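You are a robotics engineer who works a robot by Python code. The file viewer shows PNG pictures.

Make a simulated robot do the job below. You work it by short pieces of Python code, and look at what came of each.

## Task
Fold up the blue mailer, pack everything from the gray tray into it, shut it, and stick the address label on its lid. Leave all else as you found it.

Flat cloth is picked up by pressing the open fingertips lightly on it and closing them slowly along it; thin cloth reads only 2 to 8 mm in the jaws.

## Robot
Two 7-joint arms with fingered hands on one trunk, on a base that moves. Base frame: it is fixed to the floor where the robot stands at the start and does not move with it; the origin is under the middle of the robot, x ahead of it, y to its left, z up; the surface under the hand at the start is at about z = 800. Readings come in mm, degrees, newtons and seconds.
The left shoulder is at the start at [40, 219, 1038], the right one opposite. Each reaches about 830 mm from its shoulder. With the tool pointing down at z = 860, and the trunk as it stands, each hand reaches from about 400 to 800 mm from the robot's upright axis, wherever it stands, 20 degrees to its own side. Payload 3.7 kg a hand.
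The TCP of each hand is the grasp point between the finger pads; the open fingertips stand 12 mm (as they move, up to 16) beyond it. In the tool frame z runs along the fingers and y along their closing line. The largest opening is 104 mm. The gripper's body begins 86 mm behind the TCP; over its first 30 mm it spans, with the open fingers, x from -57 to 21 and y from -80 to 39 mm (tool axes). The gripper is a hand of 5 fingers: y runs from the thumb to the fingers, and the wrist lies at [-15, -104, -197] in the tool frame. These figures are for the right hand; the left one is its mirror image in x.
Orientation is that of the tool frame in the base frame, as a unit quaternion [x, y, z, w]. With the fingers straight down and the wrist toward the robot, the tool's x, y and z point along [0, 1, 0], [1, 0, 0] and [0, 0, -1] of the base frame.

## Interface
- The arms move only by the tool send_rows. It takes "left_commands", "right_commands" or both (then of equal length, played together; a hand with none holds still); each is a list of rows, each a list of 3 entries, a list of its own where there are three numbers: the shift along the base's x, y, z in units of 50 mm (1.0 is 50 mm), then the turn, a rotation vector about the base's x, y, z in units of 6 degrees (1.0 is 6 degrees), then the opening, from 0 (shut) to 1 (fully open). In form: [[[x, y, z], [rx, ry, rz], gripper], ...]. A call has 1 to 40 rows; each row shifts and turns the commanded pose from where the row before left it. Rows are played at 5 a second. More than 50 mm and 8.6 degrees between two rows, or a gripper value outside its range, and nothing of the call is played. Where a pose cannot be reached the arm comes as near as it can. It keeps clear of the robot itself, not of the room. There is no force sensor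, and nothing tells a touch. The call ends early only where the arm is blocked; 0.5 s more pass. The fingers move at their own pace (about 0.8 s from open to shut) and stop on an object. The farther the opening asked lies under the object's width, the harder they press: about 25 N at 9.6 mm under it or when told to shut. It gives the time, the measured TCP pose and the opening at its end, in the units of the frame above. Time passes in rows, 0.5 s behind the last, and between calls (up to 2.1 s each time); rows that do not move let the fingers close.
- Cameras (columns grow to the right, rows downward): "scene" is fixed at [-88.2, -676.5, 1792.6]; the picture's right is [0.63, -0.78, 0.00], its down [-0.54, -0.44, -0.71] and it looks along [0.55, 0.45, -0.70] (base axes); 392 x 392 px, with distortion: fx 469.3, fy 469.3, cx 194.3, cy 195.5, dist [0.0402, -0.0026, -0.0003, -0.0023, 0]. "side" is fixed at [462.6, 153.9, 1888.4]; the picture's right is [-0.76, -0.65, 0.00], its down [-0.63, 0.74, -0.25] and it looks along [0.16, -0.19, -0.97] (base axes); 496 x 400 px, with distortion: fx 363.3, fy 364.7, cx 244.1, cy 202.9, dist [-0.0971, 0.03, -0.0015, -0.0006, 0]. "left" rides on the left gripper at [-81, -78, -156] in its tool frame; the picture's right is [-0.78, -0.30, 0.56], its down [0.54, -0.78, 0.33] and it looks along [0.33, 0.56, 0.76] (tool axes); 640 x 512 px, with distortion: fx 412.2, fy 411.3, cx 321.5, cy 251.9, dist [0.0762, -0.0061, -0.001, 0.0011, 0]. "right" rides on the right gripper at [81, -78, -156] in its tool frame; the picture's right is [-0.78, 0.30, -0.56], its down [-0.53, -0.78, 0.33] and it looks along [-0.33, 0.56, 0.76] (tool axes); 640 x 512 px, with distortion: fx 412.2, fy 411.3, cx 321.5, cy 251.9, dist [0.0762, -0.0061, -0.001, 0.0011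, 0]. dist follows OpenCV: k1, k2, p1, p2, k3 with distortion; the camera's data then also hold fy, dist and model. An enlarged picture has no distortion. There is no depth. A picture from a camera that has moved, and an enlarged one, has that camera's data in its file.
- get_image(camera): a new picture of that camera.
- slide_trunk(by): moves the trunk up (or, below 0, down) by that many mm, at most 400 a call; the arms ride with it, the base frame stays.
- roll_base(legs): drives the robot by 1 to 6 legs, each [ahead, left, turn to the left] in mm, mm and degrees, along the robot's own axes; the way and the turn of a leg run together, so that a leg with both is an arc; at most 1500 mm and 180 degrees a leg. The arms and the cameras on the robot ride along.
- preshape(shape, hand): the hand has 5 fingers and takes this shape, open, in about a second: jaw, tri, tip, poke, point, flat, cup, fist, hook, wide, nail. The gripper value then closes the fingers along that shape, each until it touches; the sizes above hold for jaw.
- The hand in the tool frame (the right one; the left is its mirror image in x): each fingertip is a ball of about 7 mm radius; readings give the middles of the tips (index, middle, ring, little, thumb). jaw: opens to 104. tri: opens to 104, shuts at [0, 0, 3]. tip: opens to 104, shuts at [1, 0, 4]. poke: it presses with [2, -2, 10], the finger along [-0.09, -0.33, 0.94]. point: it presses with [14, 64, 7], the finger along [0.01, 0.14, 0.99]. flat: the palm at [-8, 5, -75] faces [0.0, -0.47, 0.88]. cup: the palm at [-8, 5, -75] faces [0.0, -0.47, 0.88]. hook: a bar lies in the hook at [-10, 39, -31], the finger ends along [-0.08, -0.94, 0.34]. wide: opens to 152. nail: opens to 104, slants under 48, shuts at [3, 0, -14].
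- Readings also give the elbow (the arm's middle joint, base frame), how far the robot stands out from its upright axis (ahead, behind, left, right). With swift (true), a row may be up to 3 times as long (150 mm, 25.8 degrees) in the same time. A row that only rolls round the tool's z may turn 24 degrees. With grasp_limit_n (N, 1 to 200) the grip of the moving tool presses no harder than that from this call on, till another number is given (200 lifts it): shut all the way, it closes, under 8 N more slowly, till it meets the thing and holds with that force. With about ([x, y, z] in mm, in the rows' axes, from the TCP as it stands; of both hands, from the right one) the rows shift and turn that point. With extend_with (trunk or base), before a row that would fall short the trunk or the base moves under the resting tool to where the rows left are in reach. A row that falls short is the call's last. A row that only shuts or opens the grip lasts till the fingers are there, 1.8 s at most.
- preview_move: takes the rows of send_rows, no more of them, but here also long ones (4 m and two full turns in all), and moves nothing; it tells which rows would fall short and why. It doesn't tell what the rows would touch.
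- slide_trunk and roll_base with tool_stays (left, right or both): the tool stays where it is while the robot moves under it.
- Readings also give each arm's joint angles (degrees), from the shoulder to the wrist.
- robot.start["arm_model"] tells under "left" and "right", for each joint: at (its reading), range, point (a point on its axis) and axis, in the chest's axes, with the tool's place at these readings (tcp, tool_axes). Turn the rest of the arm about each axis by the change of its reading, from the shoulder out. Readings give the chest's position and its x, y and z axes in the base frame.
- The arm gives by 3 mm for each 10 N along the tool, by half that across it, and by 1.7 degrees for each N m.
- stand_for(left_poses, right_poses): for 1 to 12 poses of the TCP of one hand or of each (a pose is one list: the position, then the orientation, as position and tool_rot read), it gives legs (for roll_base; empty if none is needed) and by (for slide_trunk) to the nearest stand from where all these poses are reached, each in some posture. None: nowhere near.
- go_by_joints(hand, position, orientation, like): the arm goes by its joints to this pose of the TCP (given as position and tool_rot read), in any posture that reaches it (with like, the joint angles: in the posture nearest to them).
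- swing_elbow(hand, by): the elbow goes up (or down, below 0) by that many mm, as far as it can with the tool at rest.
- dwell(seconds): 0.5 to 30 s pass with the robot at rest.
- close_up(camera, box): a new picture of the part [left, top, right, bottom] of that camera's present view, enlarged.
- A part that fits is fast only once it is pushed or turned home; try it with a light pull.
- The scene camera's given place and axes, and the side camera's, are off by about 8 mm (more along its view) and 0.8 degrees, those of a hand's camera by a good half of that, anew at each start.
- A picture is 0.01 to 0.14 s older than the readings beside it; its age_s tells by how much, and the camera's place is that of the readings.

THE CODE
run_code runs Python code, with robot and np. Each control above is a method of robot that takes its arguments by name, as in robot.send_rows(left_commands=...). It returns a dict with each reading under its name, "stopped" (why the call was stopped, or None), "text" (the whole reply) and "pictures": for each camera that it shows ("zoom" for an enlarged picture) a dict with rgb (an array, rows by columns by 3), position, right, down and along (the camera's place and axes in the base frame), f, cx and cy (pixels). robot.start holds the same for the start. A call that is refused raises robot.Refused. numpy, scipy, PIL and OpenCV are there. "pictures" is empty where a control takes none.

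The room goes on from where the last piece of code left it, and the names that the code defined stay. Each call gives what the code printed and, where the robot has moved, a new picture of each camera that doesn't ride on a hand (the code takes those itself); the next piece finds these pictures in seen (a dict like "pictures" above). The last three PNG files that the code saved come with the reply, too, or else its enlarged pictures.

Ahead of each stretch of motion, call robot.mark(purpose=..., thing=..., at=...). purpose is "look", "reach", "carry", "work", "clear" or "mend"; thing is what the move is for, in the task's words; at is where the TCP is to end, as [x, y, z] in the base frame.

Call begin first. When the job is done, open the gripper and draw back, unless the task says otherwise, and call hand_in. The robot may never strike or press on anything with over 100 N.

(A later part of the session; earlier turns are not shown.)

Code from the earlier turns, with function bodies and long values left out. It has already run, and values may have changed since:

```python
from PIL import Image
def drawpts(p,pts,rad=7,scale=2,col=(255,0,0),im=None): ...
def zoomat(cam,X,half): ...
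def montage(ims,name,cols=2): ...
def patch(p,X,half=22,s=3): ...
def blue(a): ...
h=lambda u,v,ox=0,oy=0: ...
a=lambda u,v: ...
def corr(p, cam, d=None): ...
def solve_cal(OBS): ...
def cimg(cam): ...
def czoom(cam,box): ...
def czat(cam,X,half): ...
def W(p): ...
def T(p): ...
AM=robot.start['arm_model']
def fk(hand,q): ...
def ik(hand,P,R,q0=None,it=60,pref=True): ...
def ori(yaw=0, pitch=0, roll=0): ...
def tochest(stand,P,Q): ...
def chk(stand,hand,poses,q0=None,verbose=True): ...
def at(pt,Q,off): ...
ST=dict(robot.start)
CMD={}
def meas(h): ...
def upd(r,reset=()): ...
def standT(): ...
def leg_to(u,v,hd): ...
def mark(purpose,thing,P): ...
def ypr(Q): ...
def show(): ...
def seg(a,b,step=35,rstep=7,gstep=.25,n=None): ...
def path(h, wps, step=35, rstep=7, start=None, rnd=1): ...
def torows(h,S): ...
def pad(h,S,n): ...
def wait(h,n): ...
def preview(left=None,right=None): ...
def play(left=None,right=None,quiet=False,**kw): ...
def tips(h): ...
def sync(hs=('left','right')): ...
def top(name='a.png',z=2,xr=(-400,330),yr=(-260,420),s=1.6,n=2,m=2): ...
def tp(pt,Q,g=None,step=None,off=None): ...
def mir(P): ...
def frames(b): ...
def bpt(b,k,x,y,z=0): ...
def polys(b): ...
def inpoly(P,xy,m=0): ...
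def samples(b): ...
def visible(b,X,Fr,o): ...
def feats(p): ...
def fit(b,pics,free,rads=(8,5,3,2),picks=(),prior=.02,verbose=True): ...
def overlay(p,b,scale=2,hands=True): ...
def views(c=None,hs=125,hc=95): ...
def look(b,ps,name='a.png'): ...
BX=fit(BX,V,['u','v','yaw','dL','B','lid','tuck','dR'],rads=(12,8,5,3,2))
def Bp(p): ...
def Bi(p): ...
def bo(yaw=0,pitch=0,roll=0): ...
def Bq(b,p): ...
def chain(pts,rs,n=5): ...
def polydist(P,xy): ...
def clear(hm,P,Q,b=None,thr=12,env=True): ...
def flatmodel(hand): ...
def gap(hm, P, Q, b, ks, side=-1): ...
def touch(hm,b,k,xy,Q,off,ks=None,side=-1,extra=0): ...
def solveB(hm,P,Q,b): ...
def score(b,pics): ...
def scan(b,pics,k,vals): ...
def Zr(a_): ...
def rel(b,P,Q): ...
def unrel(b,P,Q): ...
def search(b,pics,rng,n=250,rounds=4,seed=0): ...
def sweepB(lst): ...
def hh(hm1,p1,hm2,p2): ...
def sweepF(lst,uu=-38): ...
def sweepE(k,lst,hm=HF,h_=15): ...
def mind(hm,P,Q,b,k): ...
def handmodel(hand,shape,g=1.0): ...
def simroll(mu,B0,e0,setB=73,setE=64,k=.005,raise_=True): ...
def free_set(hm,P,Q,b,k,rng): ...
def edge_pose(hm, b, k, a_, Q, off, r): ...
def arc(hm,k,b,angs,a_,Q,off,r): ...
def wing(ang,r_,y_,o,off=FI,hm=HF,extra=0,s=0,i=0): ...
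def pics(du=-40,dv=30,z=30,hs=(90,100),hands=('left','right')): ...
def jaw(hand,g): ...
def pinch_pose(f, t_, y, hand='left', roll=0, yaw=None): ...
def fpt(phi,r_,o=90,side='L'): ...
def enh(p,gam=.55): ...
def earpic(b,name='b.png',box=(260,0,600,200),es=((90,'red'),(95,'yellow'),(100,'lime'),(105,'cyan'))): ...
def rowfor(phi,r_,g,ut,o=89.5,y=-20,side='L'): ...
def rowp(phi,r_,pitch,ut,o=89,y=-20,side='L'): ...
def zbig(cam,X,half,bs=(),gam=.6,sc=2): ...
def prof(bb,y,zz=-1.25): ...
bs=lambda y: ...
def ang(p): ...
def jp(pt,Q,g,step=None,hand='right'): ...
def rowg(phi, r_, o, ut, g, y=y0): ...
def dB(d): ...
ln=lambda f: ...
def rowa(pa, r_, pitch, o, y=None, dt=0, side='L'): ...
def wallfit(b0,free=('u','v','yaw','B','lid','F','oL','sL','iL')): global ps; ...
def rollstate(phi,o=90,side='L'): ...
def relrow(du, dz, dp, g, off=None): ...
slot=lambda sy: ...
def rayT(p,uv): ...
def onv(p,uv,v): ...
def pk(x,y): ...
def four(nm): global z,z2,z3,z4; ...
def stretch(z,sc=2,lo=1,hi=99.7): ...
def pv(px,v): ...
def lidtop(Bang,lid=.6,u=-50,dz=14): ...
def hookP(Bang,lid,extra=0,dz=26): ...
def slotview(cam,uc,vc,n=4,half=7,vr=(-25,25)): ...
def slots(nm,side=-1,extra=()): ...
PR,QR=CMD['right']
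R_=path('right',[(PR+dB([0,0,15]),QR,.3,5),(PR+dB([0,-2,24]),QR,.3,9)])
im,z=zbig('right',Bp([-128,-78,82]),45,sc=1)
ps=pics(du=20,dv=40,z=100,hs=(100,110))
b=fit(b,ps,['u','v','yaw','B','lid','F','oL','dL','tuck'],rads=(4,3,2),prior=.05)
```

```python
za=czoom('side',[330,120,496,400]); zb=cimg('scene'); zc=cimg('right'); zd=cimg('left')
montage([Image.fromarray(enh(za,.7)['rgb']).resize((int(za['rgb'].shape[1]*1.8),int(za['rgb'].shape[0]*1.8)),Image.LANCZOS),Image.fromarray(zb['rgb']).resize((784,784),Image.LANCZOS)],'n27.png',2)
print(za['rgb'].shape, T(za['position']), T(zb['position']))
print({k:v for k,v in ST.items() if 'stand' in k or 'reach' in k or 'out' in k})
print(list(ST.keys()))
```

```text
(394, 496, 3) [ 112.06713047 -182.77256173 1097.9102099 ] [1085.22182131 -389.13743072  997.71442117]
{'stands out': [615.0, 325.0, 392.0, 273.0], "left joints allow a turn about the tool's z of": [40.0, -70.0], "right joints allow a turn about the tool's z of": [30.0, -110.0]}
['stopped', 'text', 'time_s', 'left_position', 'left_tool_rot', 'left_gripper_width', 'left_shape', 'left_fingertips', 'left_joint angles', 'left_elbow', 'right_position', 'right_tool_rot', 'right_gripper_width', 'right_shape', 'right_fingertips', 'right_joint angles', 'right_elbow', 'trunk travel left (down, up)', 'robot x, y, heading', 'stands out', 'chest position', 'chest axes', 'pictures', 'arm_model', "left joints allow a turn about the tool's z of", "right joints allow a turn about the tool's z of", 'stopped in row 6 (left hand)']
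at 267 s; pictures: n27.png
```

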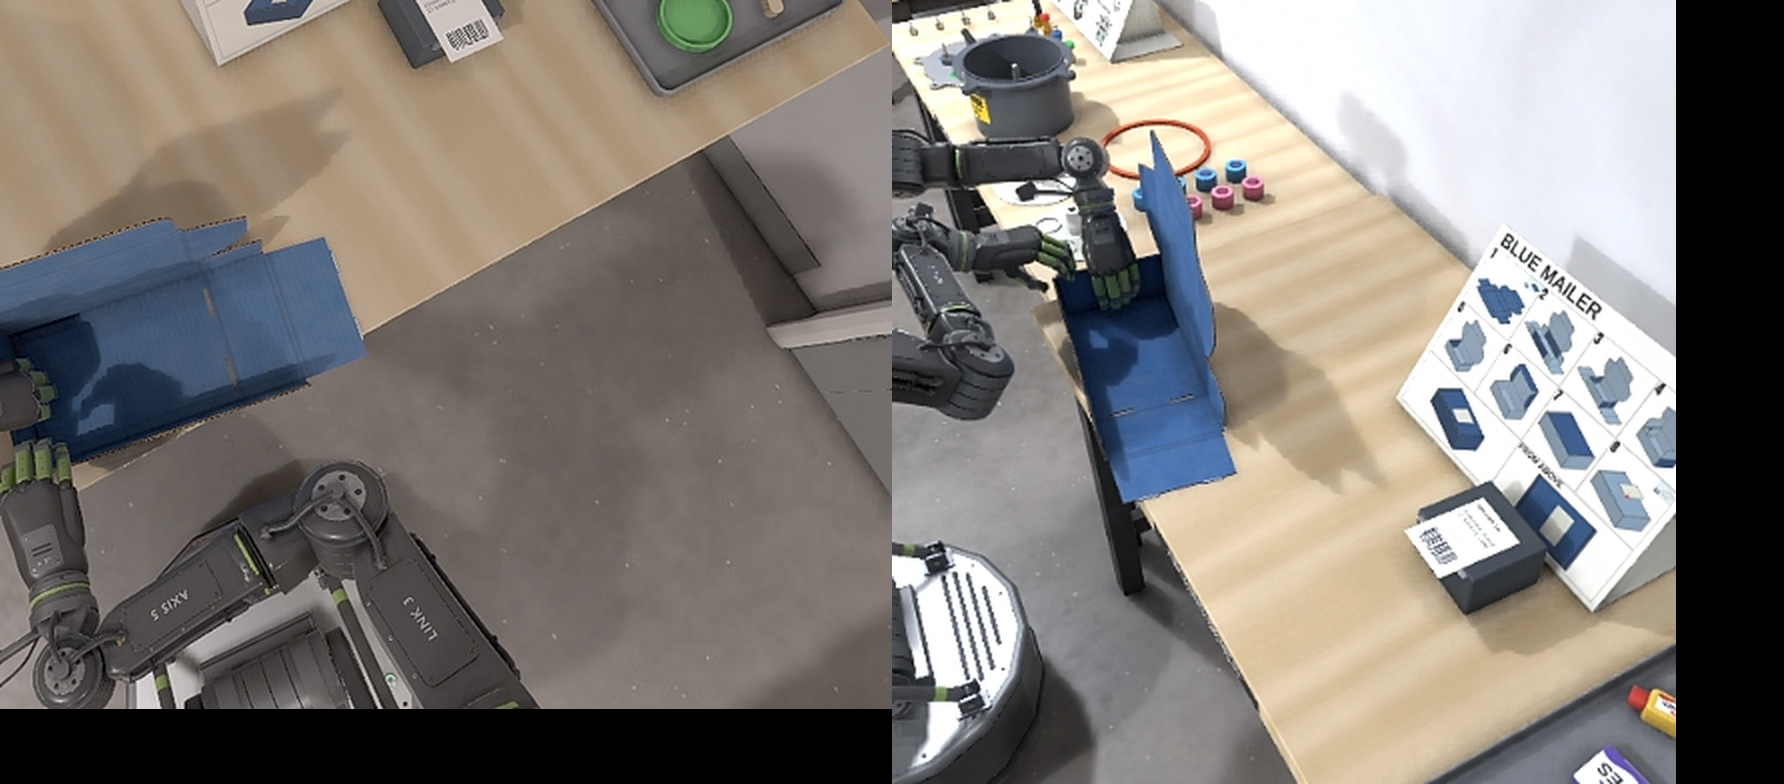

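```python
BXold=dict(BX)
BX.update(u=400,v=-62)
def IOr(g): return [6,7+52*g,4]
def earpose(k,e,Q,g,a_=66,zc=46,extra=0,b=None):
    b={**(b or BX),k:e}; sy=-1 if k[1]=='F' else 1
    P,_=at(bpt(b,k,129+a_,sy*(86+zc),-8.25-extra),Q,IOr(g)); return P,Q,b
seqB=[];seqF=[]
for e,yw,pt in ((0,15,30),(30,20,30),(60,25,30),(90,25,30),(120,25,30),(148,25,30)):
    P,Q,b_=earpose('eBR',e,bo(yw,pt,0),.25); print('B',e,Bi(P).round(0),clear(jaw('right',.25),P,Q,b_,thr=8)); seqB.append(('B%d'%e,(P,Q)))
for e,yw,pt,g in ((0,0,20,.4),(30,0,20,.5),(60,0,20,.7),(90,0,20,.75),(120,-10,20,.7),(148,-15,20,.42)):
    P,Q,b_=earpose('eFR',e,bo(yw,pt,0),g,b={**BX,'eBR':85}); print('F',e,Bi(P).round(0),clear(jaw('right',g),P,Q,b_,thr=8)); seqF.append(('F%d'%e,(P,Q)))
seqW=[('roll%d'%i,(Bp(p_),bo(90,pt,0))) for i,(p_,pt) in enumerate((([140,-15,120],22),([110,-15,75],15),([128,-15,22],0)))]
Qp=bo(0,30,0); seqL=[('floor',(Bp([-110,-17,8]),bo(-90,0,0))),('press',at(Bp([127,-66,80]),Qp,[-6,22.6,4]))]
for st in ((337,-586,-4.8,150),(400,-586,-4.8,150),(460,-586,-4.8,150),(460,-620,-4.8,150),(520,-600,0,150)):
    print(st)
    r1=chk(st,'right',seqB+seqF+seqW,q0=ST['right_joint angles'],verbose=False); r2=chk(st,'left',seqL,q0=ST['left_joint angles'],verbose=False)
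    print('  ',' '.join('%s:%.0f/%.0f'%(n[0],e,m) for n,(e,m) in zip(seqB+seqF+seqW+seqL,r1+r2)))
BX.update(BXold)
print(AM['right']['range'])
```

```text
B 0 [206.  77.  41.] ['index/eBR- -4', 'middle/eBR- 4']
B 30 [203.  44.  41.] ['index/eBR- -4']
B 60 [183.  18.  41.] ['index/eBR- -3']
B 90 [151.   5.  41.] ['index/eBR- -2']
B 120 [117.  10.  41.] ['index/eBR- -0', 'middle/eBR- 6']
B 148 [91. 29. 41.] ['index/eBR- 0', 'middle/eBR- -2', 'ring/eBR- 4']
F 0 [ 201. -124.   41.] ['index/eFR- -1', 'middle/eFR- -4']
F 30 [196. -95.  41.] ['index/eFR- -0', 'middle/eFR- 5']
F 60 [175. -78.  39.] ['index/eFR- 0']
F 90 [143. -67.  39.] ['index/eFR- -4']
F 120 [102. -70.  39.] ['index/eFR- -6']
F 148 [ 76. -76.  43.] ['thumb/F- 4', 'index/eFR- -2', 'middle/eFR- 5', 'little/eFR- 8']
(337, -586, -4.8, 150)
   B0:0/46 B30:0/40 B60:0/36 B90:0/34 B120:0/35 B148:0/40 F0:0/8 F30:0/12 F60:0/16 F90:0/19 F120:0/25 F148:0/24 roll0:0/41 roll1:0/45 roll2:0/47 floor:0/42 press:0/18
(400, -586, -4.8, 150)
   B0:0/44 B30:0/38 B60:0/34 B90:0/33 B120:0/35 B148:0/41 F0:0/9 F30:0/14 F60:0/18 F90:0/23 F120:0/24 F148:0/18 roll0:0/47 roll1:0/50 roll2:0/49 floor:0/40 press:0/24
(460, -586, -4.8, 150)
   B0:0/44 B30:0/38 B60:0/34 B90:0/34 B120:0/38 B148:0/44 F0:0/13 F30:0/17 F60:0/22 F90:0/28 F120:0/18 F148:0/13 roll0:0/54 roll1:0/49 roll2:0/47 floor:0/37 press:0/23
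(460, -620, -4.8, 150)
   B0:0/52 B30:0/45 B60:0/41 B90:0/41 B120:0/45 B148:0/43 F0:0/18 F30:0/23 F60:0/28 F90:0/29 F120:0/19 F148:0/14 roll0:0/51 roll1:0/45 roll2:0/43 floor:0/35 press:0/27
(520, -600, 0, 150)
   B0:0/45 B30:0/39 B60:0/36 B90:0/37 B120:0/42 B148:0/39 F0:0/19 F30:0/23 F60:0/25 F90:0/23 F120:0/14 F148:0/9 roll0:0/54 roll1:0/48 roll2:0/45 floor:0/32 press:0/20
[[-66.0, 170.0], [-23.0, 147.0], [-147.0, 147.0], [2.0, 144.0], [-164.0, 164.0], [-115.0, 115.0], [-172.0, 172.0]]
at 267 s; pictures: none, as the robot has not moved
```

```python
def earfix(k,e,Q,g,b=None,**kw):
    # pose in which the nearest finger part just touches ear k at angle e
    ex=0
    for _ in range(4):
        P,Q,b_=earpose(k,e,Q,g,extra=ex,b=b,**kw); ex-=mind(jaw('right',g),P,Q,b_,k)[0]
    return P,Q,b_
def planB():
    w=[]
    for e,yw,pt in ((0,15,30),(25,20,30),(50,25,30),(75,25,30),(100,25,30),(125,20,30),(148,15,30)):
        P,Q,b_=earfix('eBR',e,bo(yw,pt,0),.25); w.append((P,Q,.25,32))
    return w
def planF():
    w=[]
    for e,yw,pt,g in ((0,8,20,.4),(25,5,20,.5),(50,0,20,.65),(75,0,20,.75),(100,-5,20,.75),(125,-10,20,.65),(148,-15,20,.38)):
        P,Q,b_=earfix('eFR',e,bo(yw,pt,0),g); w.append((P,Q,g,32))
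    return w
wB=planB(); wF=planF()
Pn,Qn=CMD['right']
R_=path('right',[(Pn+[30,0,40],Qn,.25),(wB[0][0]+dB([0,-30,70]),wB[0][1],.25,50),(wB[0][0]+dB([0,10,50]),wB[0][1],.25,50)]+wB+[(wB[3][0]+[0,0,60],wB[3][1],.25,50),(wF[0][0]+dB([0,-12,60]),wF[0][1],.4,50)]+wF)
preview(right=R_)
PL,QL=CMD['left']
L_=path('left',[(PL+[0,0,110],QL,.3,50),(*at(Bp([127,-66,110]),bo(0,30,0),[-6,22.6,4]),.3,50),(*at(Bp([127,-66,80]),bo(0,30,0),[-6,22.6,4]),.3,50)])
R2=path('right',[(Pn+[30,0,60],Qn,.25,50),(Bp([200,-15,130]),bo(60,22,0),.5,50),(Bp([140,-15,120]),bo(90,22,0),.5,50),(Bp([128,-15,22]),bo(90,0,0),.1,50)],rstep=8)
preview(left=wait('left',12)+L_,right=R2)
```

```text
preview 34 every row is in reach
right fingertips at the last pose, as now bent (base frame): [[529.0, 168.0, 846.0], [523.0, 151.0, 848.0], [510.0, 140.0, 852.0], [497.0, 132.0, 864.0], [501.0, 190.0, 833.0]]
preview 30 every row is in reach
left fingertips at the last pose, as now bent (base frame): [[488.0, 136.0, 877.0], [498.0, 149.0, 877.0], [504.0, 164.0, 880.0], [508.0, 179.0, 891.0], [473.0, 151.0, 867.0]]
right fingertips at the last pose, as now bent (base frame): [[540.0, 116.0, 819.0], [558.0, 115.0, 818.0], [573.0, 106.0, 822.0], [587.0, 100.0, 834.0], [525.0, 81.0, 819.0]]
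at 267 s; pictures: scene, side
```

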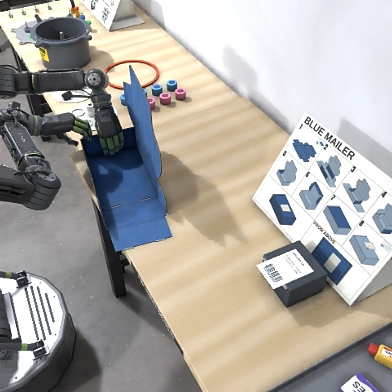

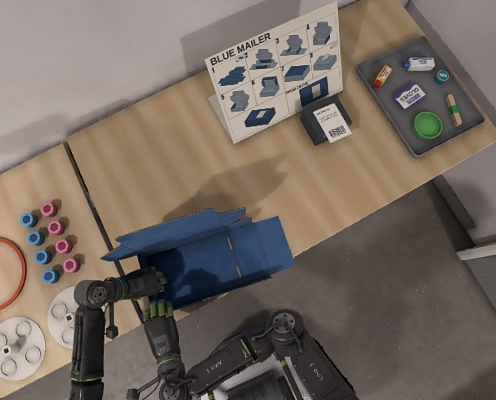

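```python
PL,QL=CMD['left']; Pn,Qn=CMD['right']
Qh=bo(15,30,0); Ph=Bp([205,15,125])
R_=path('right',[(Pn+dB([25,0,28]),Qn,.25,30),(Bp([80,-50,135]),bo(8,30,0),.25,48),(Ph,Qh,.25,45)])
for p_,q_,g_ in R_: print(Bi(p_).round(0),clear(jaw('right',g_),p_,q_,BX,thr=12))
L_=[(PL+dB([1,0,1]),QL,.1),(PL+dB([1.5,0,2]),QL,.02),(PL+dB([1.5,0,2]),QL,.02),(PL+dB([1.5,0,2]),QL,.02),(PL+dB([1.5,0,4]),QL,.02)]
mark('reach','left side wall of the blue mailer',L_[-1][0])
play(left=L_,right=R_)
u0,v0,h0,_=standT()
leg=leg_to(u0+390,v0-8,h0); print(leg)
mark('carry','blue mailer',CMD['left'][0]+[390,-8,0])
r=robot.roll_base(legs=[leg]); upd(r,reset=('left','right')); print(r['text'][:300]); sync(); show()
```

```text
[-108.  -91.  101.] ['thumb/F- 10']
[-88. -88. 112.] []
[-52. -81. 120.] []
[ -8. -70. 125.] []
[ 36. -60. 130.] []
[ 77. -48. 133.] []
[111. -34. 132.] []
[142. -18. 130.] []
[174.  -1. 127.] []
[205.  15. 125.] []
left P [-120.   -44.7   19.2] ypr [-101.6   -1.7   -0.4] w 12.0 jaw dev [0.1 0.5 0.3] 0.5deg q [53, 20, -46, 60, 80, -83, -73]
right P [213.8 -74.7 125.7] ypr [ 4.5 30.  -0.2] w 25.5 jaw dev [-0.4 -0.6  0.7] 0.2deg q [59, 65, -82, 120, -1, -46, 83]
stand [ -54.9 -586.4   -4.9  148.7] t 270.6
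[25.113652485142985, -389.2727892607644, 0.0]
time_s: 273.7
left_position: [526.1, -37.3, 818.6]
left_tool_rot: [0.959, -0.283, 0.002, -0.015]
left_gripper_width: 12.0
left_shape: jaw
left_fingertips: [[-5.8, 13.2, 2.8], [10.6, 11.8, 2.0], [27.5, 8.4, 0.4], [42.2, 12.4, -12.6], [-1.1, -6.3, 1.2]]
left_joint angles: [52.8, 20.1, -46.3, 60.1, 79.
left sync [-0.4  0.1  0.1]
right sync [ 0.5 -0.6  0.6]
left P [267.4 -49.2  18.6] ypr [-101.6   -1.7   -0.3] w 12.0 jaw dev [ 0.4 -0.1 -0.1] 0.0deg q [53, 20, -46, 60, 80, -83, -73]
right P [602.2 -78.7 125.6] ypr [ 4.5 30.  -0.2] w 25.5 jaw dev [-0.5  0.6 -0.6] 0.0deg q [59, 65, -82, 120, -1, -46, 83]
stand [ 333.8 -592.    -4.6  149.5] t 273.7
at 274 s; pictures: scene, side
```

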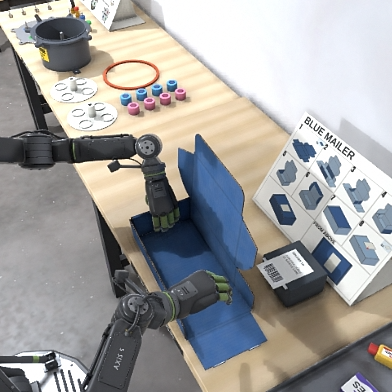

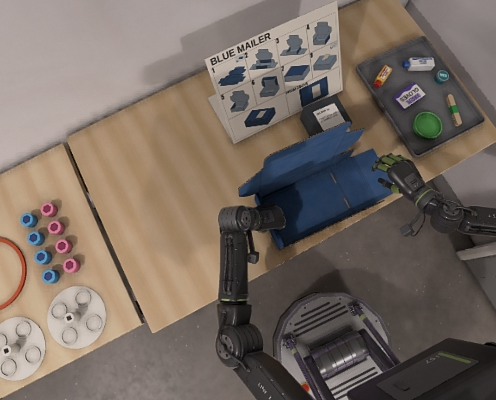

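```python
BX.update(u=398,v=-55,yaw=-8)
ps=pics(du=40,dv=30,z=100,hs=(95,130))
b=search(BX,ps,{'u':6,'v':12,'yaw':5,'B':2,'lid':2,'F':2},n=300,rounds=4)
b=fit(b,ps,['u','v','yaw','B','lid','F','oL','dL','tuck','z','ry'],rads=(5,3,2),prior=.05)
montage([overlay(enh(p,.7),b,2) for p in ps[:2]]+[overlay(enh(p,.7),b,1) for p in ps[2:]],'n28.png',2)
```

```text
score 0.40
{'u': 399.5, 'v': -42.9, 'yaw': -3.8, 'B': 88.9, 'lid': -0.7, 'F': 86.1, 'oL': 90.3, 'dL': 9.6, 'tuck': -0.1, 'z': 0.5, 'ry': 0.5} med res 0.42
at 274 s; pictures: n28.png
```

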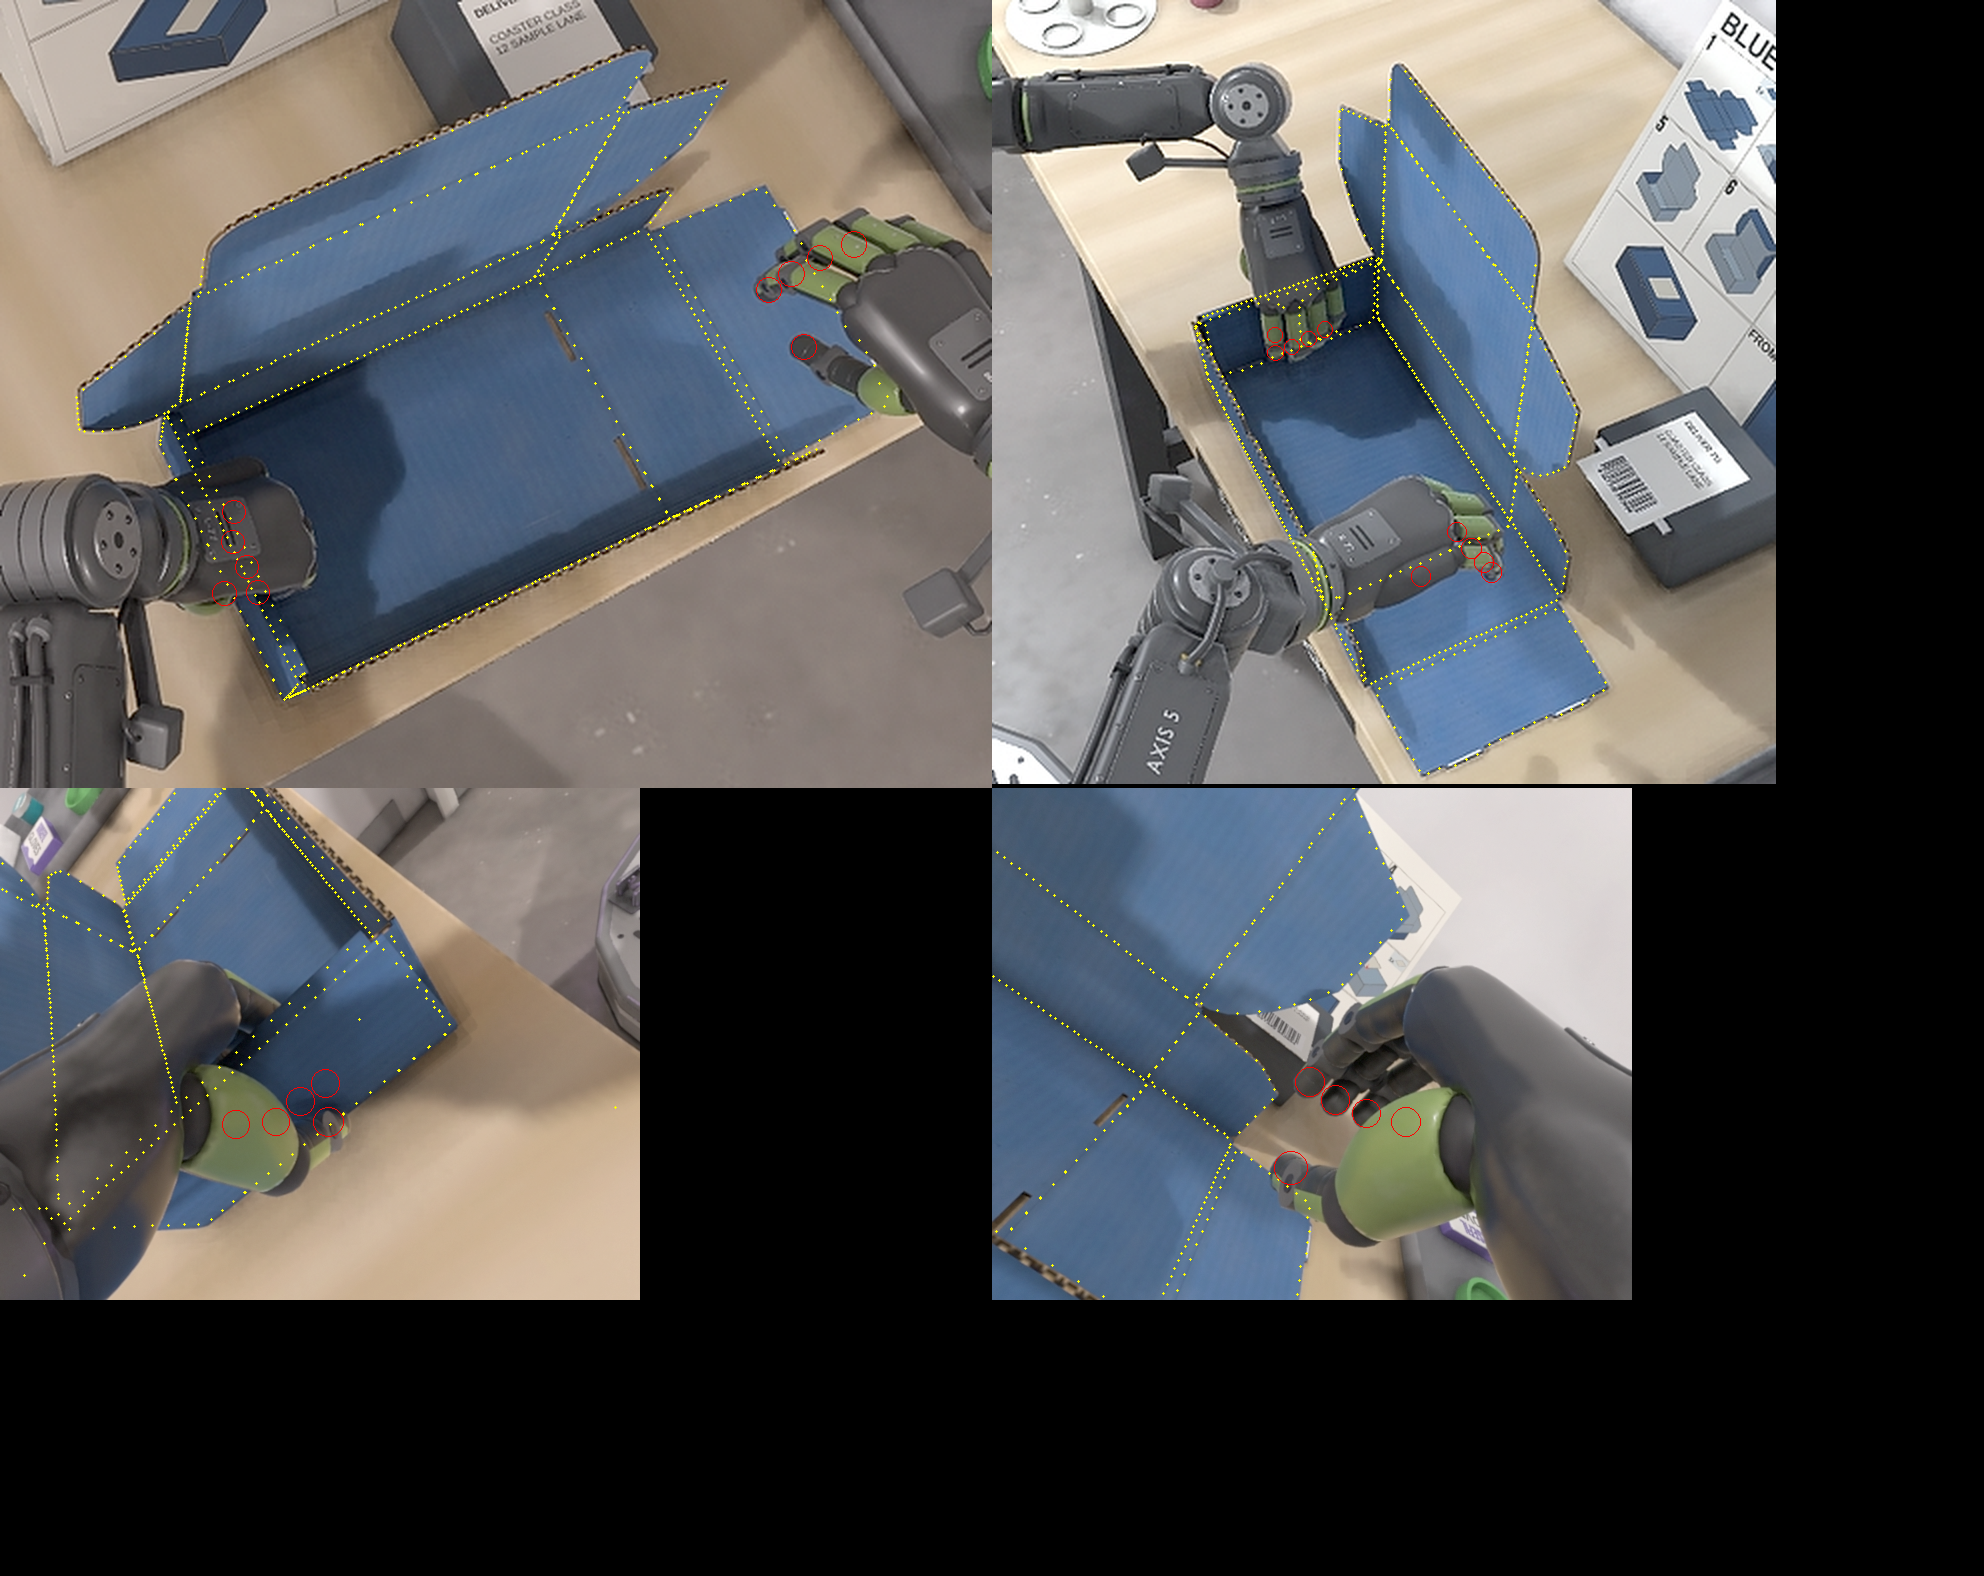

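```python
BX.update({k:b[k] for k in ('u','v','yaw','B','lid','F','dL')})
def boxd(X,lo,hi): return np.linalg.norm(np.maximum(np.maximum(np.array(lo)-X,X-np.array(hi)),0),axis=1)
def envd(hm,P,Q,thr=25):
    S,N=hm; X=P+Q.apply(S[:,:3]); out=[]
    for nm,lo,hi in (('label',(552,75,73),(637,195,78)),('disp',(530,96,0),(660,225,75)),('board',(303,246,0),(730,330,300)),('tray',(798,-88,0),(1112,300,25))):
        d=boxd(X,lo,hi)-S[:,3]
        if d.min()<thr: out.append('%s/%s %.0f'%(N[d.argmin()],nm,d.min()))
    return out
def chkpath(hand,R_,b=None,thr=10,every=1,shape='jaw'):
    for p_,q_,g_ in R_[::every]:
        hm=handmodel(hand,shape,g_); print(Bi(p_).round(0),ypr(q_).round(0),round(g_,2),clear(hm,p_,q_,b or BX,thr=thr),envd(hm,p_,q_))
Q=bo(3,30,0); g=.25
P0_,_,_=earfix('eBR',0,Q,g,a_=68)
Ph=P0_+dB([0,5,0])
wps=[(Ph+dB([3,-25,58]),Q,g,35),(Ph+dB([2,-2,42]),Q,g,22),(Ph,Q,g,16),(P0_+dB([-4,-52,0]),bo(5,30,0),g,16)]
R_=path('right',wps); chkpath('right',R_)
```

```text
[206.   5. 117.] [ 3. 30. -0.] 0.25 [] []
[206.  32. 108.] [ 1. 30. -0.] 0.25 [] []
[207.  56.  99.] [-1. 30.  0.] 0.25 [] []
[207.  72.  90.] [-1. 30.  0.] 0.25 ['index/dR+ 2'] []
[206.  83.  82.] [-1. 30.  0.] 0.25 ['index/dR+ -1'] ['index/label 24']
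[205.  84.  68.] [-1. 30.  0.] 0.25 ['index/eBR- 9', 'index/dR+ 3'] ['middle/label 21']
[205.  84.  54.] [-1. 30.  0.] 0.25 ['index/eBR- 7', 'middle/eBR- 9', 'thumb/eBR+ 9', 'index/dR+ 8'] ['middle/label 18']
[204.  85.  40.] [-1. 30.  0.] 0.25 ['index/eBR- 5', 'thumb/eBR+ 8'] ['middle/label 14']
[203.  71.  40.] [-0. 30.  0.] 0.25 ['index/eBR+ -9', 'middle/eBR- -4'] []
[202.  57.  40.] [ 0. 30.  0.] 0.25 ['index/eBR+ 3', 'middle/eBR+ -0'] []
[201.  42.  40.] [ 1. 30.  0.] 0.25 [] []
[200.  28.  40.] [ 1. 30.  0.] 0.25 [] []
at 274 s; pictures: none, as the robot has not moved
```

```python
wps=[(Ph+dB([17,-22,46]),Q,g,35),(Ph+dB([16,-3,28]),Q,g,22),(Ph+dB([2,0,2]),Q,g,16),(P0_+dB([-4,-52,0]),bo(5,30,0),g,16)]
R_=path('right',wps); chkpath('right',R_[:8])
ok=all(mind(jaw('right',g_),p_,q_,BX,k)[0]>2 for p_,q_,g_ in R_[:-4] for k in ('dR','eBR','lid'))
print(ok)
if ok:
    mark('work','blue mailer, rear right ear',R_[-1][0])
    play(right=R_)
    b0={**BX,'yaw':-11,'v':-59,'eBR':15}
    ps=pics(du=40,dv=10,z=100,hs=(95,130))
    b=search(b0,ps,{'u':5,'v':10,'yaw':4,'B':2,'eBR':15,'F':2},n=300,rounds=4)
    b=fit(b,ps,['u','v','yaw','B','lid','F','eBR'],rads=(5,3,2),prior=.05)
    montage([overlay(enh(p,.7),b,2) for p in ps[:2]]+[overlay(enh(p,.7),b,1) for p in ps[2:]],'n29.png',2)
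```

```text
[210.   6. 113.] [ 3. 30. -0.] 0.25 [] []
[216.  34. 100.] [ 1. 30. -0.] 0.25 [] []
[220.  58.  88.] [-1. 30.  0.] 0.25 [] []
[221.  73.  77.] [-1. 30.  0.] 0.25 [] []
[220.  82.  68.] [-1. 30.  0.] 0.25 [] ['middle/label 23']
[213.  84.  55.] [-1. 30.  0.] 0.25 ['index/eBR- 7'] ['middle/label 19']
[206.  85.  42.] [-1. 30.  0.] 0.25 ['index/eBR- 5', 'thumb/eBR+ 8'] ['middle/label 15']
[205.  71.  42.] [-0. 30.  0.] 0.25 ['index/eBR- -8', 'middle/eBR- -3'] []
True
left P [265.9 -47.7  18.5] ypr [-101.9   -1.7   -0.4] w 10.1 jaw dev [-1.1  1.3 -0.2] 0.2deg q [53, 20, -46, 60, 80, -83, -73]
right P [599.5 -27.5  42.1] ypr [ 1.1 29.9 -0.1] w 24.5 jaw dev [-1.4  0.4  1.6] 0.2deg q [50, 52, -80, 100, -12, -42, 90]
stand [ 333.9 -591.9   -4.6  149.3] t 276.3
score 0.36
{'u': 397.9, 'v': -58.3, 'yaw': -11.2, 'B': 90.1, 'lid': -2.4, 'F': 86.5, 'eBR': 11.6} med res 0.52
at 276 s; pictures: scene, side, n29.png
```

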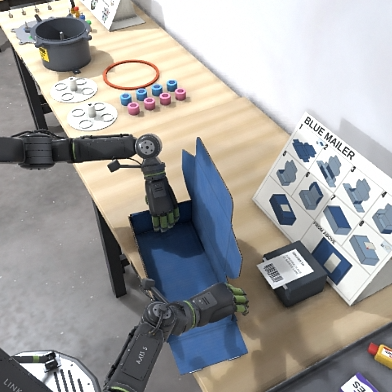

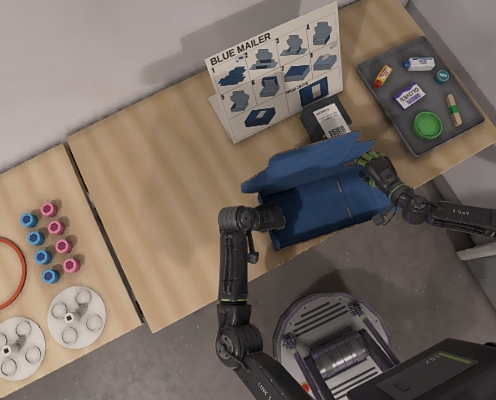

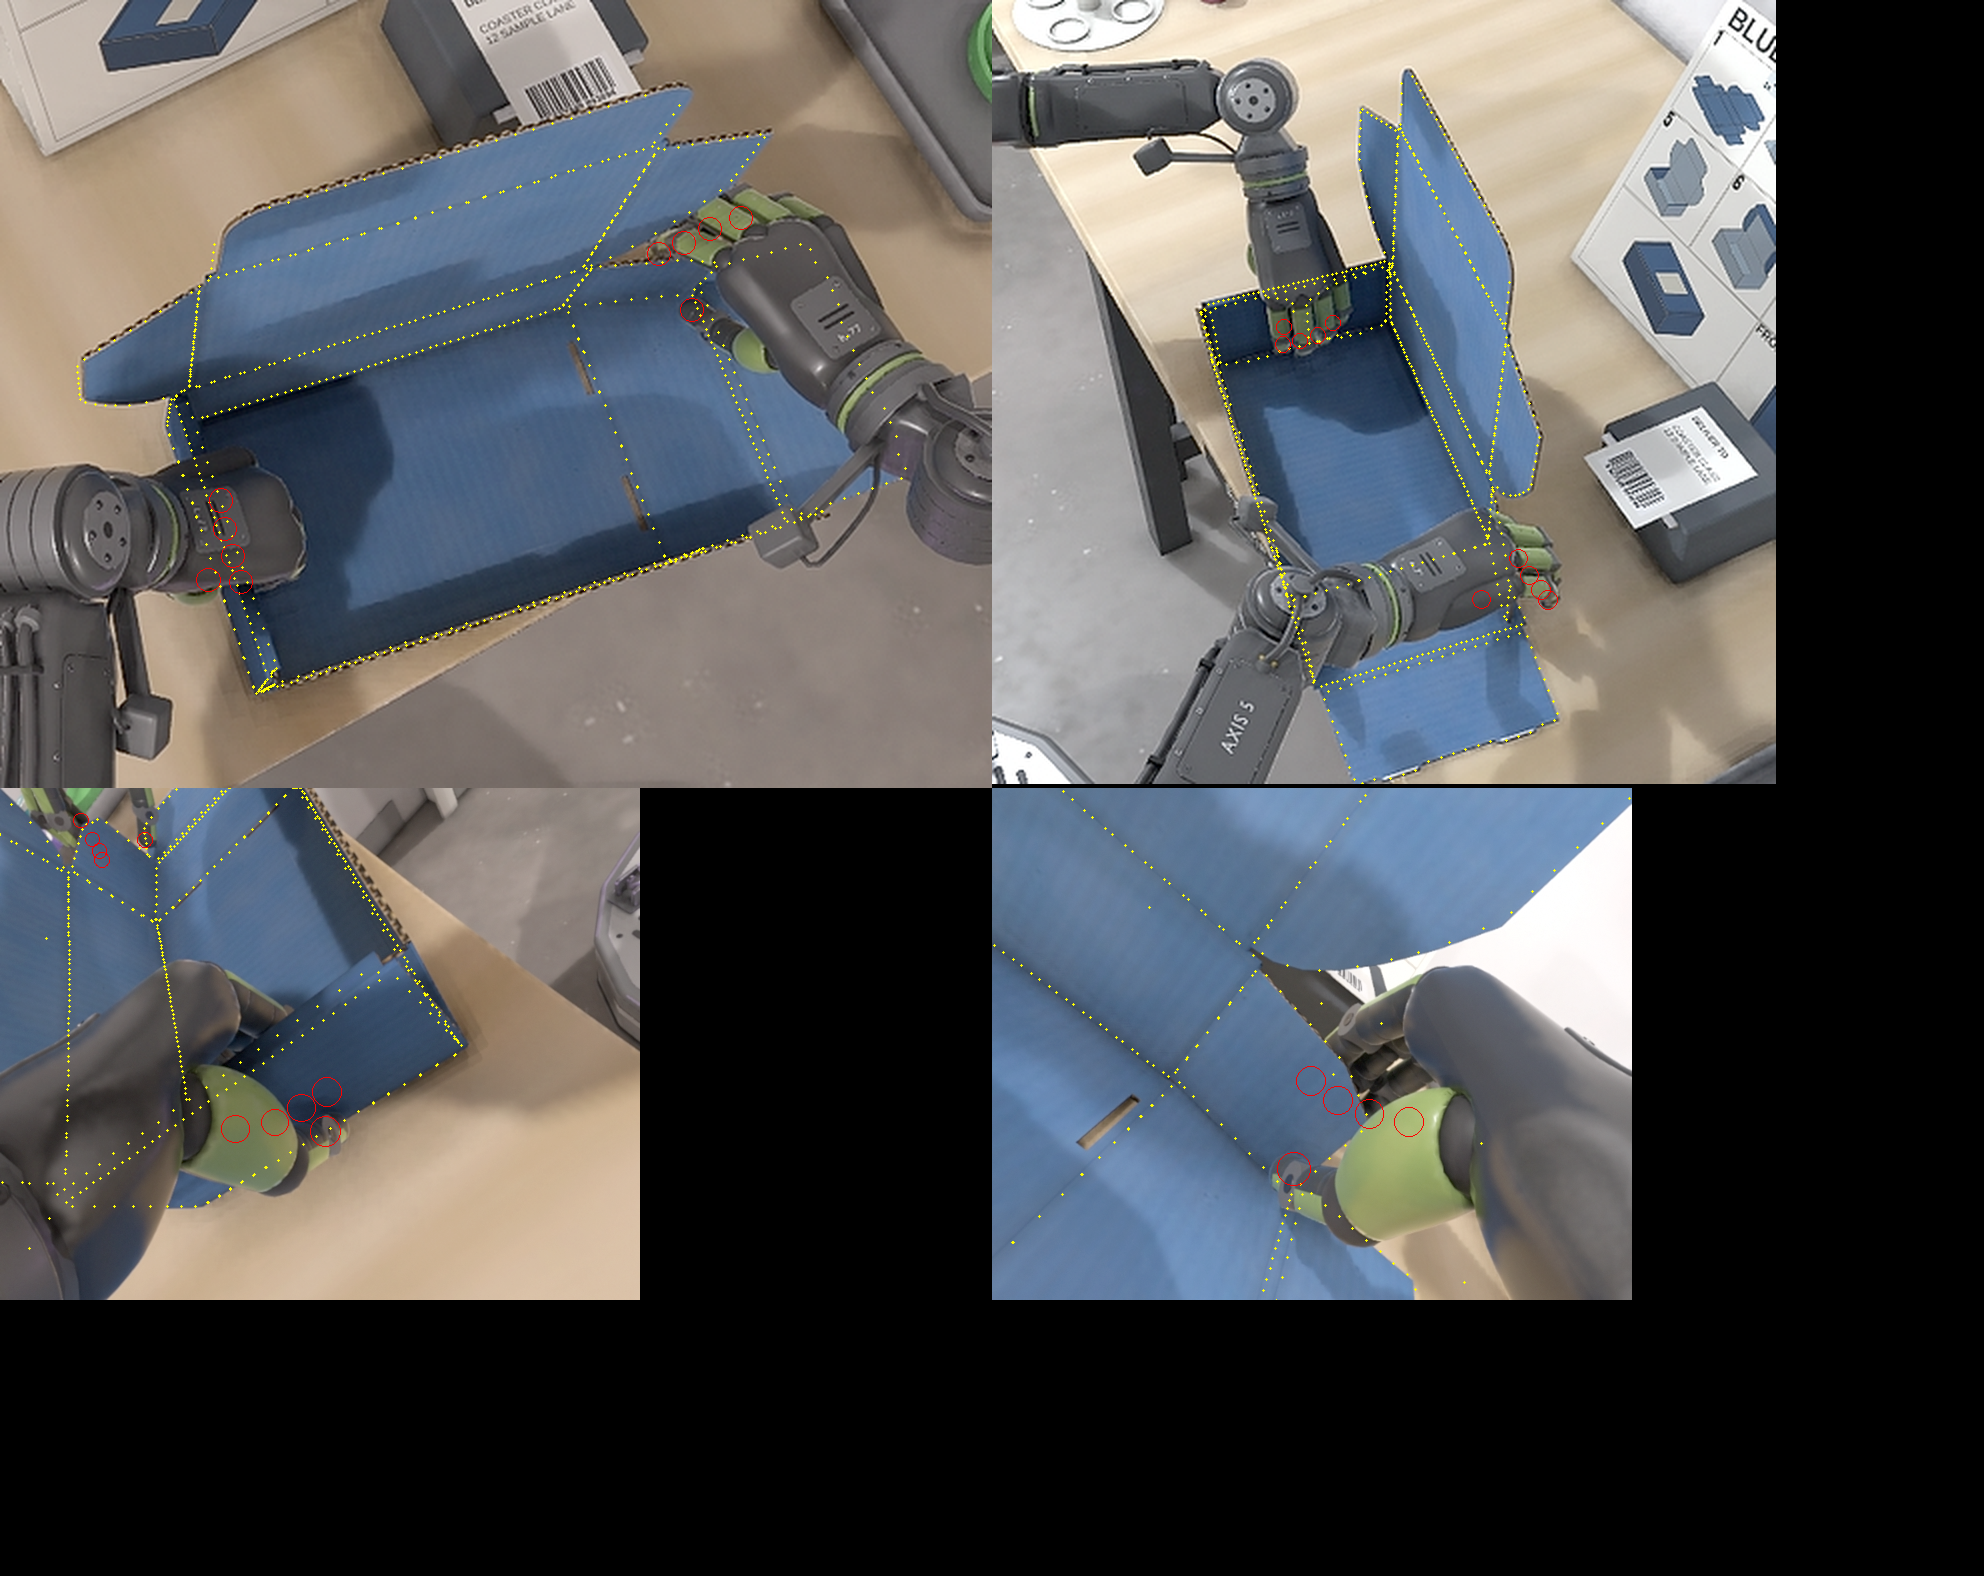

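```python
BX.update({k:b[k] for k in ('u','v','yaw','eBR')}); BX.update(B=89.5,lid=-1,F=86.5)
PL,QL=CMD['left']; print(Bi(PL))
Qh=bo(-90,-4,0); Phold=Bp([-118,-17,10])
L_=path('left',[(PL+dB([0,0,-1.5]),QL,.12,10),(Bp([-124,-17,23]),Qh,.45,10),(Bp([-118,-17,22]),Qh,.75,10),(Phold,Qh,.75,7)])
chkpath('left',L_,thr=6)
w=[]
for e,yw,pt,g,a_,zc in ((35,18,30,.25,68,46),(60,22,30,.25,68,46),(85,25,30,.25,68,44),(110,25,30,.2,67,38),(130,20,30,.12,66,32),(142,15,30,.1,66,29),(149,12,30,.1,66,28)):
    P,Q,b_=earfix('eBR',e,bo(yw,pt,0),g,a_=a_,zc=zc); w.append((P,Q,g,32 if e<140 else 15)); print(e,Bi(P).round(0),clear(jaw('right',g),P,Q,b_,thr=10),hh(jaw('right',g),(P,Q),jaw('left',.75),(Phold,Qh)))
R_=path('right',w,rnd=0); print(len(R_))
preview(left=L_,right=wait('right',len(L_))+R_)
```

```text
[-130.14791673  -16.34369848   18.66511475]
[-130.  -16.   17.] [-102.   -2.   -0.] 0.12 ['index/floor+ 3', 'middle/floor+ 3', 'middle/eBL+ 5', 'ring/eBL+ 1', 'little/eBL+ 4', 'index/eFL+ 3', 'middle/eFL+ 2', 'thumb/oL- 3', 'index/iL- -1', 'middle/iL- -1', 'ring/iL- 1', 'little/iL- 3', 'index/table 6', 'middle/table 6'] []
[-127.  -17.   20.] [-101.   -3.   -0.] 0.29 ['index/floor+ 6', 'middle/floor+ 5', 'thumb/oL- 6', 'thumb/sL- 6'] []
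[-124.  -17.   23.] [-101.   -4.   -0.] 0.45 ['thumb/oL- 4', 'thumb/sL- 4'] []
[-121.  -17.   22.] [-101.   -4.    0.] 0.6 ['thumb/oL- 3', 'thumb/sL- 3'] []
[-118.  -17.   22.] [-101.   -4.    0.] 0.75 ['index/floor+ 5', 'middle/floor+ 5', 'thumb/oL- 2', 'thumb/sL- 2'] []
[-118.  -17.   16.] [-101.   -4.    0.] 0.75 ['index/floor+ -1', 'middle/floor+ -1', 'ring/floor+ 3', 'thumb/eFL- 6', 'thumb/oL- -1', 'thumb/sL- -1', 'thumb/iL+ 4', 'index/table 2', 'middle/table 2', 'ring/table 6'] []
[-118.  -17.   10.] [-101.   -4.    0.] 0.75 ['index/floor+ -7', 'middle/floor+ -7', 'ring/floor+ -3', 'thumb/eFL- 3', 'thumb/oL- -4', 'thumb/sL- -4', 'thumb/iL+ 2', 'index/table -4', 'middle/table -4', 'ring/table -0', 'thumb/table 2'] []
35 [204.  41.  41.] ['index/eBR- -0', 'thumb/eBR+ 10'] index-middle 240
60 [186.  18.  41.] ['index/eBR- -0'] index-middle 217
85 [159.   5.  39.] ['index/eBR- -0'] index-middle 187
110 [128.   7.  35.] ['index/eBR- -0', 'middle/eBR- 8'] index-middle 157
130 [105.  18.  31.] ['thumb/floor+ 10', 'index/eBR- -0', 'middle/eBR- 1', 'wrist/eFR+ 9'] index-middle 137
142 [94. 25. 28.] ['thumb/floor+ 8', 'wrist/F+ 3', 'index/eBR- 1', 'middle/eBR- 0', 'wrist/eFR+ 5'] index-middle 129
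149 [88. 30. 27.] ['thumb/floor+ 7', 'wrist/F+ 1', 'index/eBR- 3', 'middle/eBR- 0', 'wrist/eFR+ 4', 'thumb/table 9'] index-middle 126
7
preview 14 every row is in reach
left fingertips at the last pose, as now bent (base frame): [[508.0, -53.0, 806.0], [522.0, -61.0, 806.0], [537.0, -71.0, 809.0], [548.0, -80.0, 822.0], [524.0, -41.0, 810.0]]
right fingertips at the last pose, as now bent (base frame): [[469.0, -247.0, 833.0], [462.0, -263.0, 833.0], [456.0, -277.0, 837.0], [445.0, -290.0, 848.0], [432.0, -240.0, 814.0]]
at 276 s; pictures: scene, side
```

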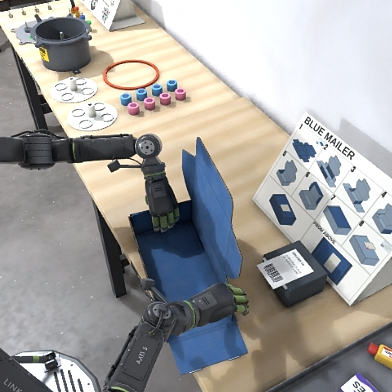

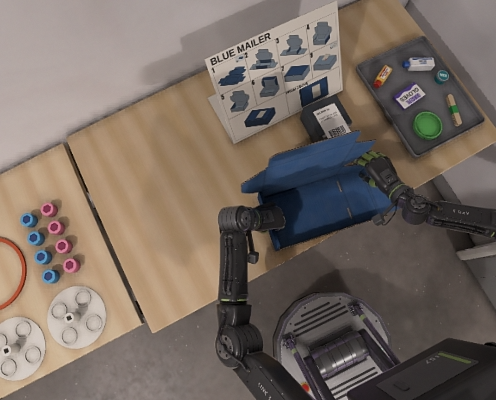

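```python
Qh=bo(-90,-2,0); Phold=Bp([-127,-17,8.5])
L_=path('left',[(PL+dB([0,0,-1.5]),QL,.12,10),(Bp([-129,-17,21]),Qh,.45,10),(Bp([-127,-17,20]),Qh,.8,10),(Phold,Qh,.8,7)])
chkpath('left',L_[2:],thr=6)
w=[]
for e,yw,pt,g,a_,zc in ((35,18,30,.25,68,46),(60,22,28,.25,68,46),(85,25,26,.25,68,44),(110,25,24,.2,67,40),(130,20,23,.12,66,35),(142,15,23,.1,66,33),(149,12,23,.1,66,32)):
    P,Q,b_=earfix('eBR',e,bo(yw,pt,0),g,a_=a_,zc=zc); w.append((P,Q,g,34 if e<140 else 15)); print(e,Bi(P).round(0),clear(jaw('right',g),P,Q,b_,thr=16))
R_=path('right',w,rnd=0); print(len(R_))
```

```text
[-129.  -17.   21.] [-101.   -2.    0.] 0.45 [] []
[-128.  -17.   20.] [-101.   -2.    0.] 0.62 ['index/floor+ 6', 'middle/floor+ 6'] []
[-127.  -17.   20.] [-101.   -2.    0.] 0.8 ['index/floor+ 5', 'middle/floor+ 5'] []
[-127.  -17.   14.] [-101.   -2.    0.] 0.8 ['index/floor+ -1', 'middle/floor+ -1', 'ring/floor+ 3', 'index/table 2', 'middle/table 2', 'ring/table 6', 'thumb/table 4'] []
[-127.  -17.    8.] [-101.   -2.    0.] 0.8 ['index/floor+ -7', 'middle/floor+ -7', 'ring/floor+ -3', 'palm/sL- 2', 'palm/iL- 2', 'index/table -4', 'middle/table -4', 'ring/table -0', 'thumb/table -1'] []
35 [204.  41.  41.] ['index/eBR- -0', 'thumb/eBR+ 10']
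60 [186.  17.  42.] ['index/eBR- -0']
85 [159.   4.  41.] ['index/eBR- -0', 'middle/eBR- 15']
110 [130.   6.  38.] ['index/eBR- -0', 'middle/eBR- 7']
130 [107.  16.  35.] ['thumb/floor+ 16', 'index/eBR- -0', 'middle/eBR- 0', 'ring/eBR- 15']
142 [96. 22. 34.] ['thumb/floor+ 15', 'index/eBR- 2', 'middle/eBR- -0', 'ring/eBR- 13']
149 [90. 25. 33.] ['thumb/floor+ 14', 'index/eBR- 4', 'middle/eBR- -0', 'ring/eBR- 11']
7
at 276 s; pictures: none, as the robot has not moved
```

```python
mark('reach','floor of the blue mailer',Phold)
play(left=L_,quiet=True)
mark('work','rear right ear',R_[-1][0])
play(right=R_)
b0={**BX,'eBR':148}
ps=pics(du=40,dv=10,z=100,hs=(95,130))
b=search(b0,ps,{'u':2,'v':3,'yaw':1,'B':3,'eBR':6,'F':1},n=150,rounds=3)
b=fit(b,ps,['u','v','yaw','B','lid','F','eBR'],rads=(4,3,2),prior=.05)
montage([overlay(enh(p,.7),b,2) for p in ps[:2]]+[overlay(enh(p,.7),b,1) for p in ps[2:]],'n30.png',2)
```

```text
left P [265.  -49.7  15.6] ypr [-100.8   -0.8    0.6] w 84.2 jaw dev [-5.   0.6  7.1] 1.4deg q [52, 20, -46, 60, 80, -82, -74]
right P [495.9 -48.8  32.4] ypr [-0.8 22.9  2. ] w 13.4 jaw dev [ 4.4  2.4 -0.2] 2.6deg q [53, 39, -84, 104, -3, -60, 86]
stand [ 333.8 -592.    -4.6  149.8] t 280.1
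score 0.32
{'u': 390.1, 'v': -50.9, 'yaw': -4.9, 'B': 90.9, 'lid': -1.5, 'F': 86.3, 'eBR': 149.3} med res 0.47
at 280 s; pictures: scene, side, n30.png
```

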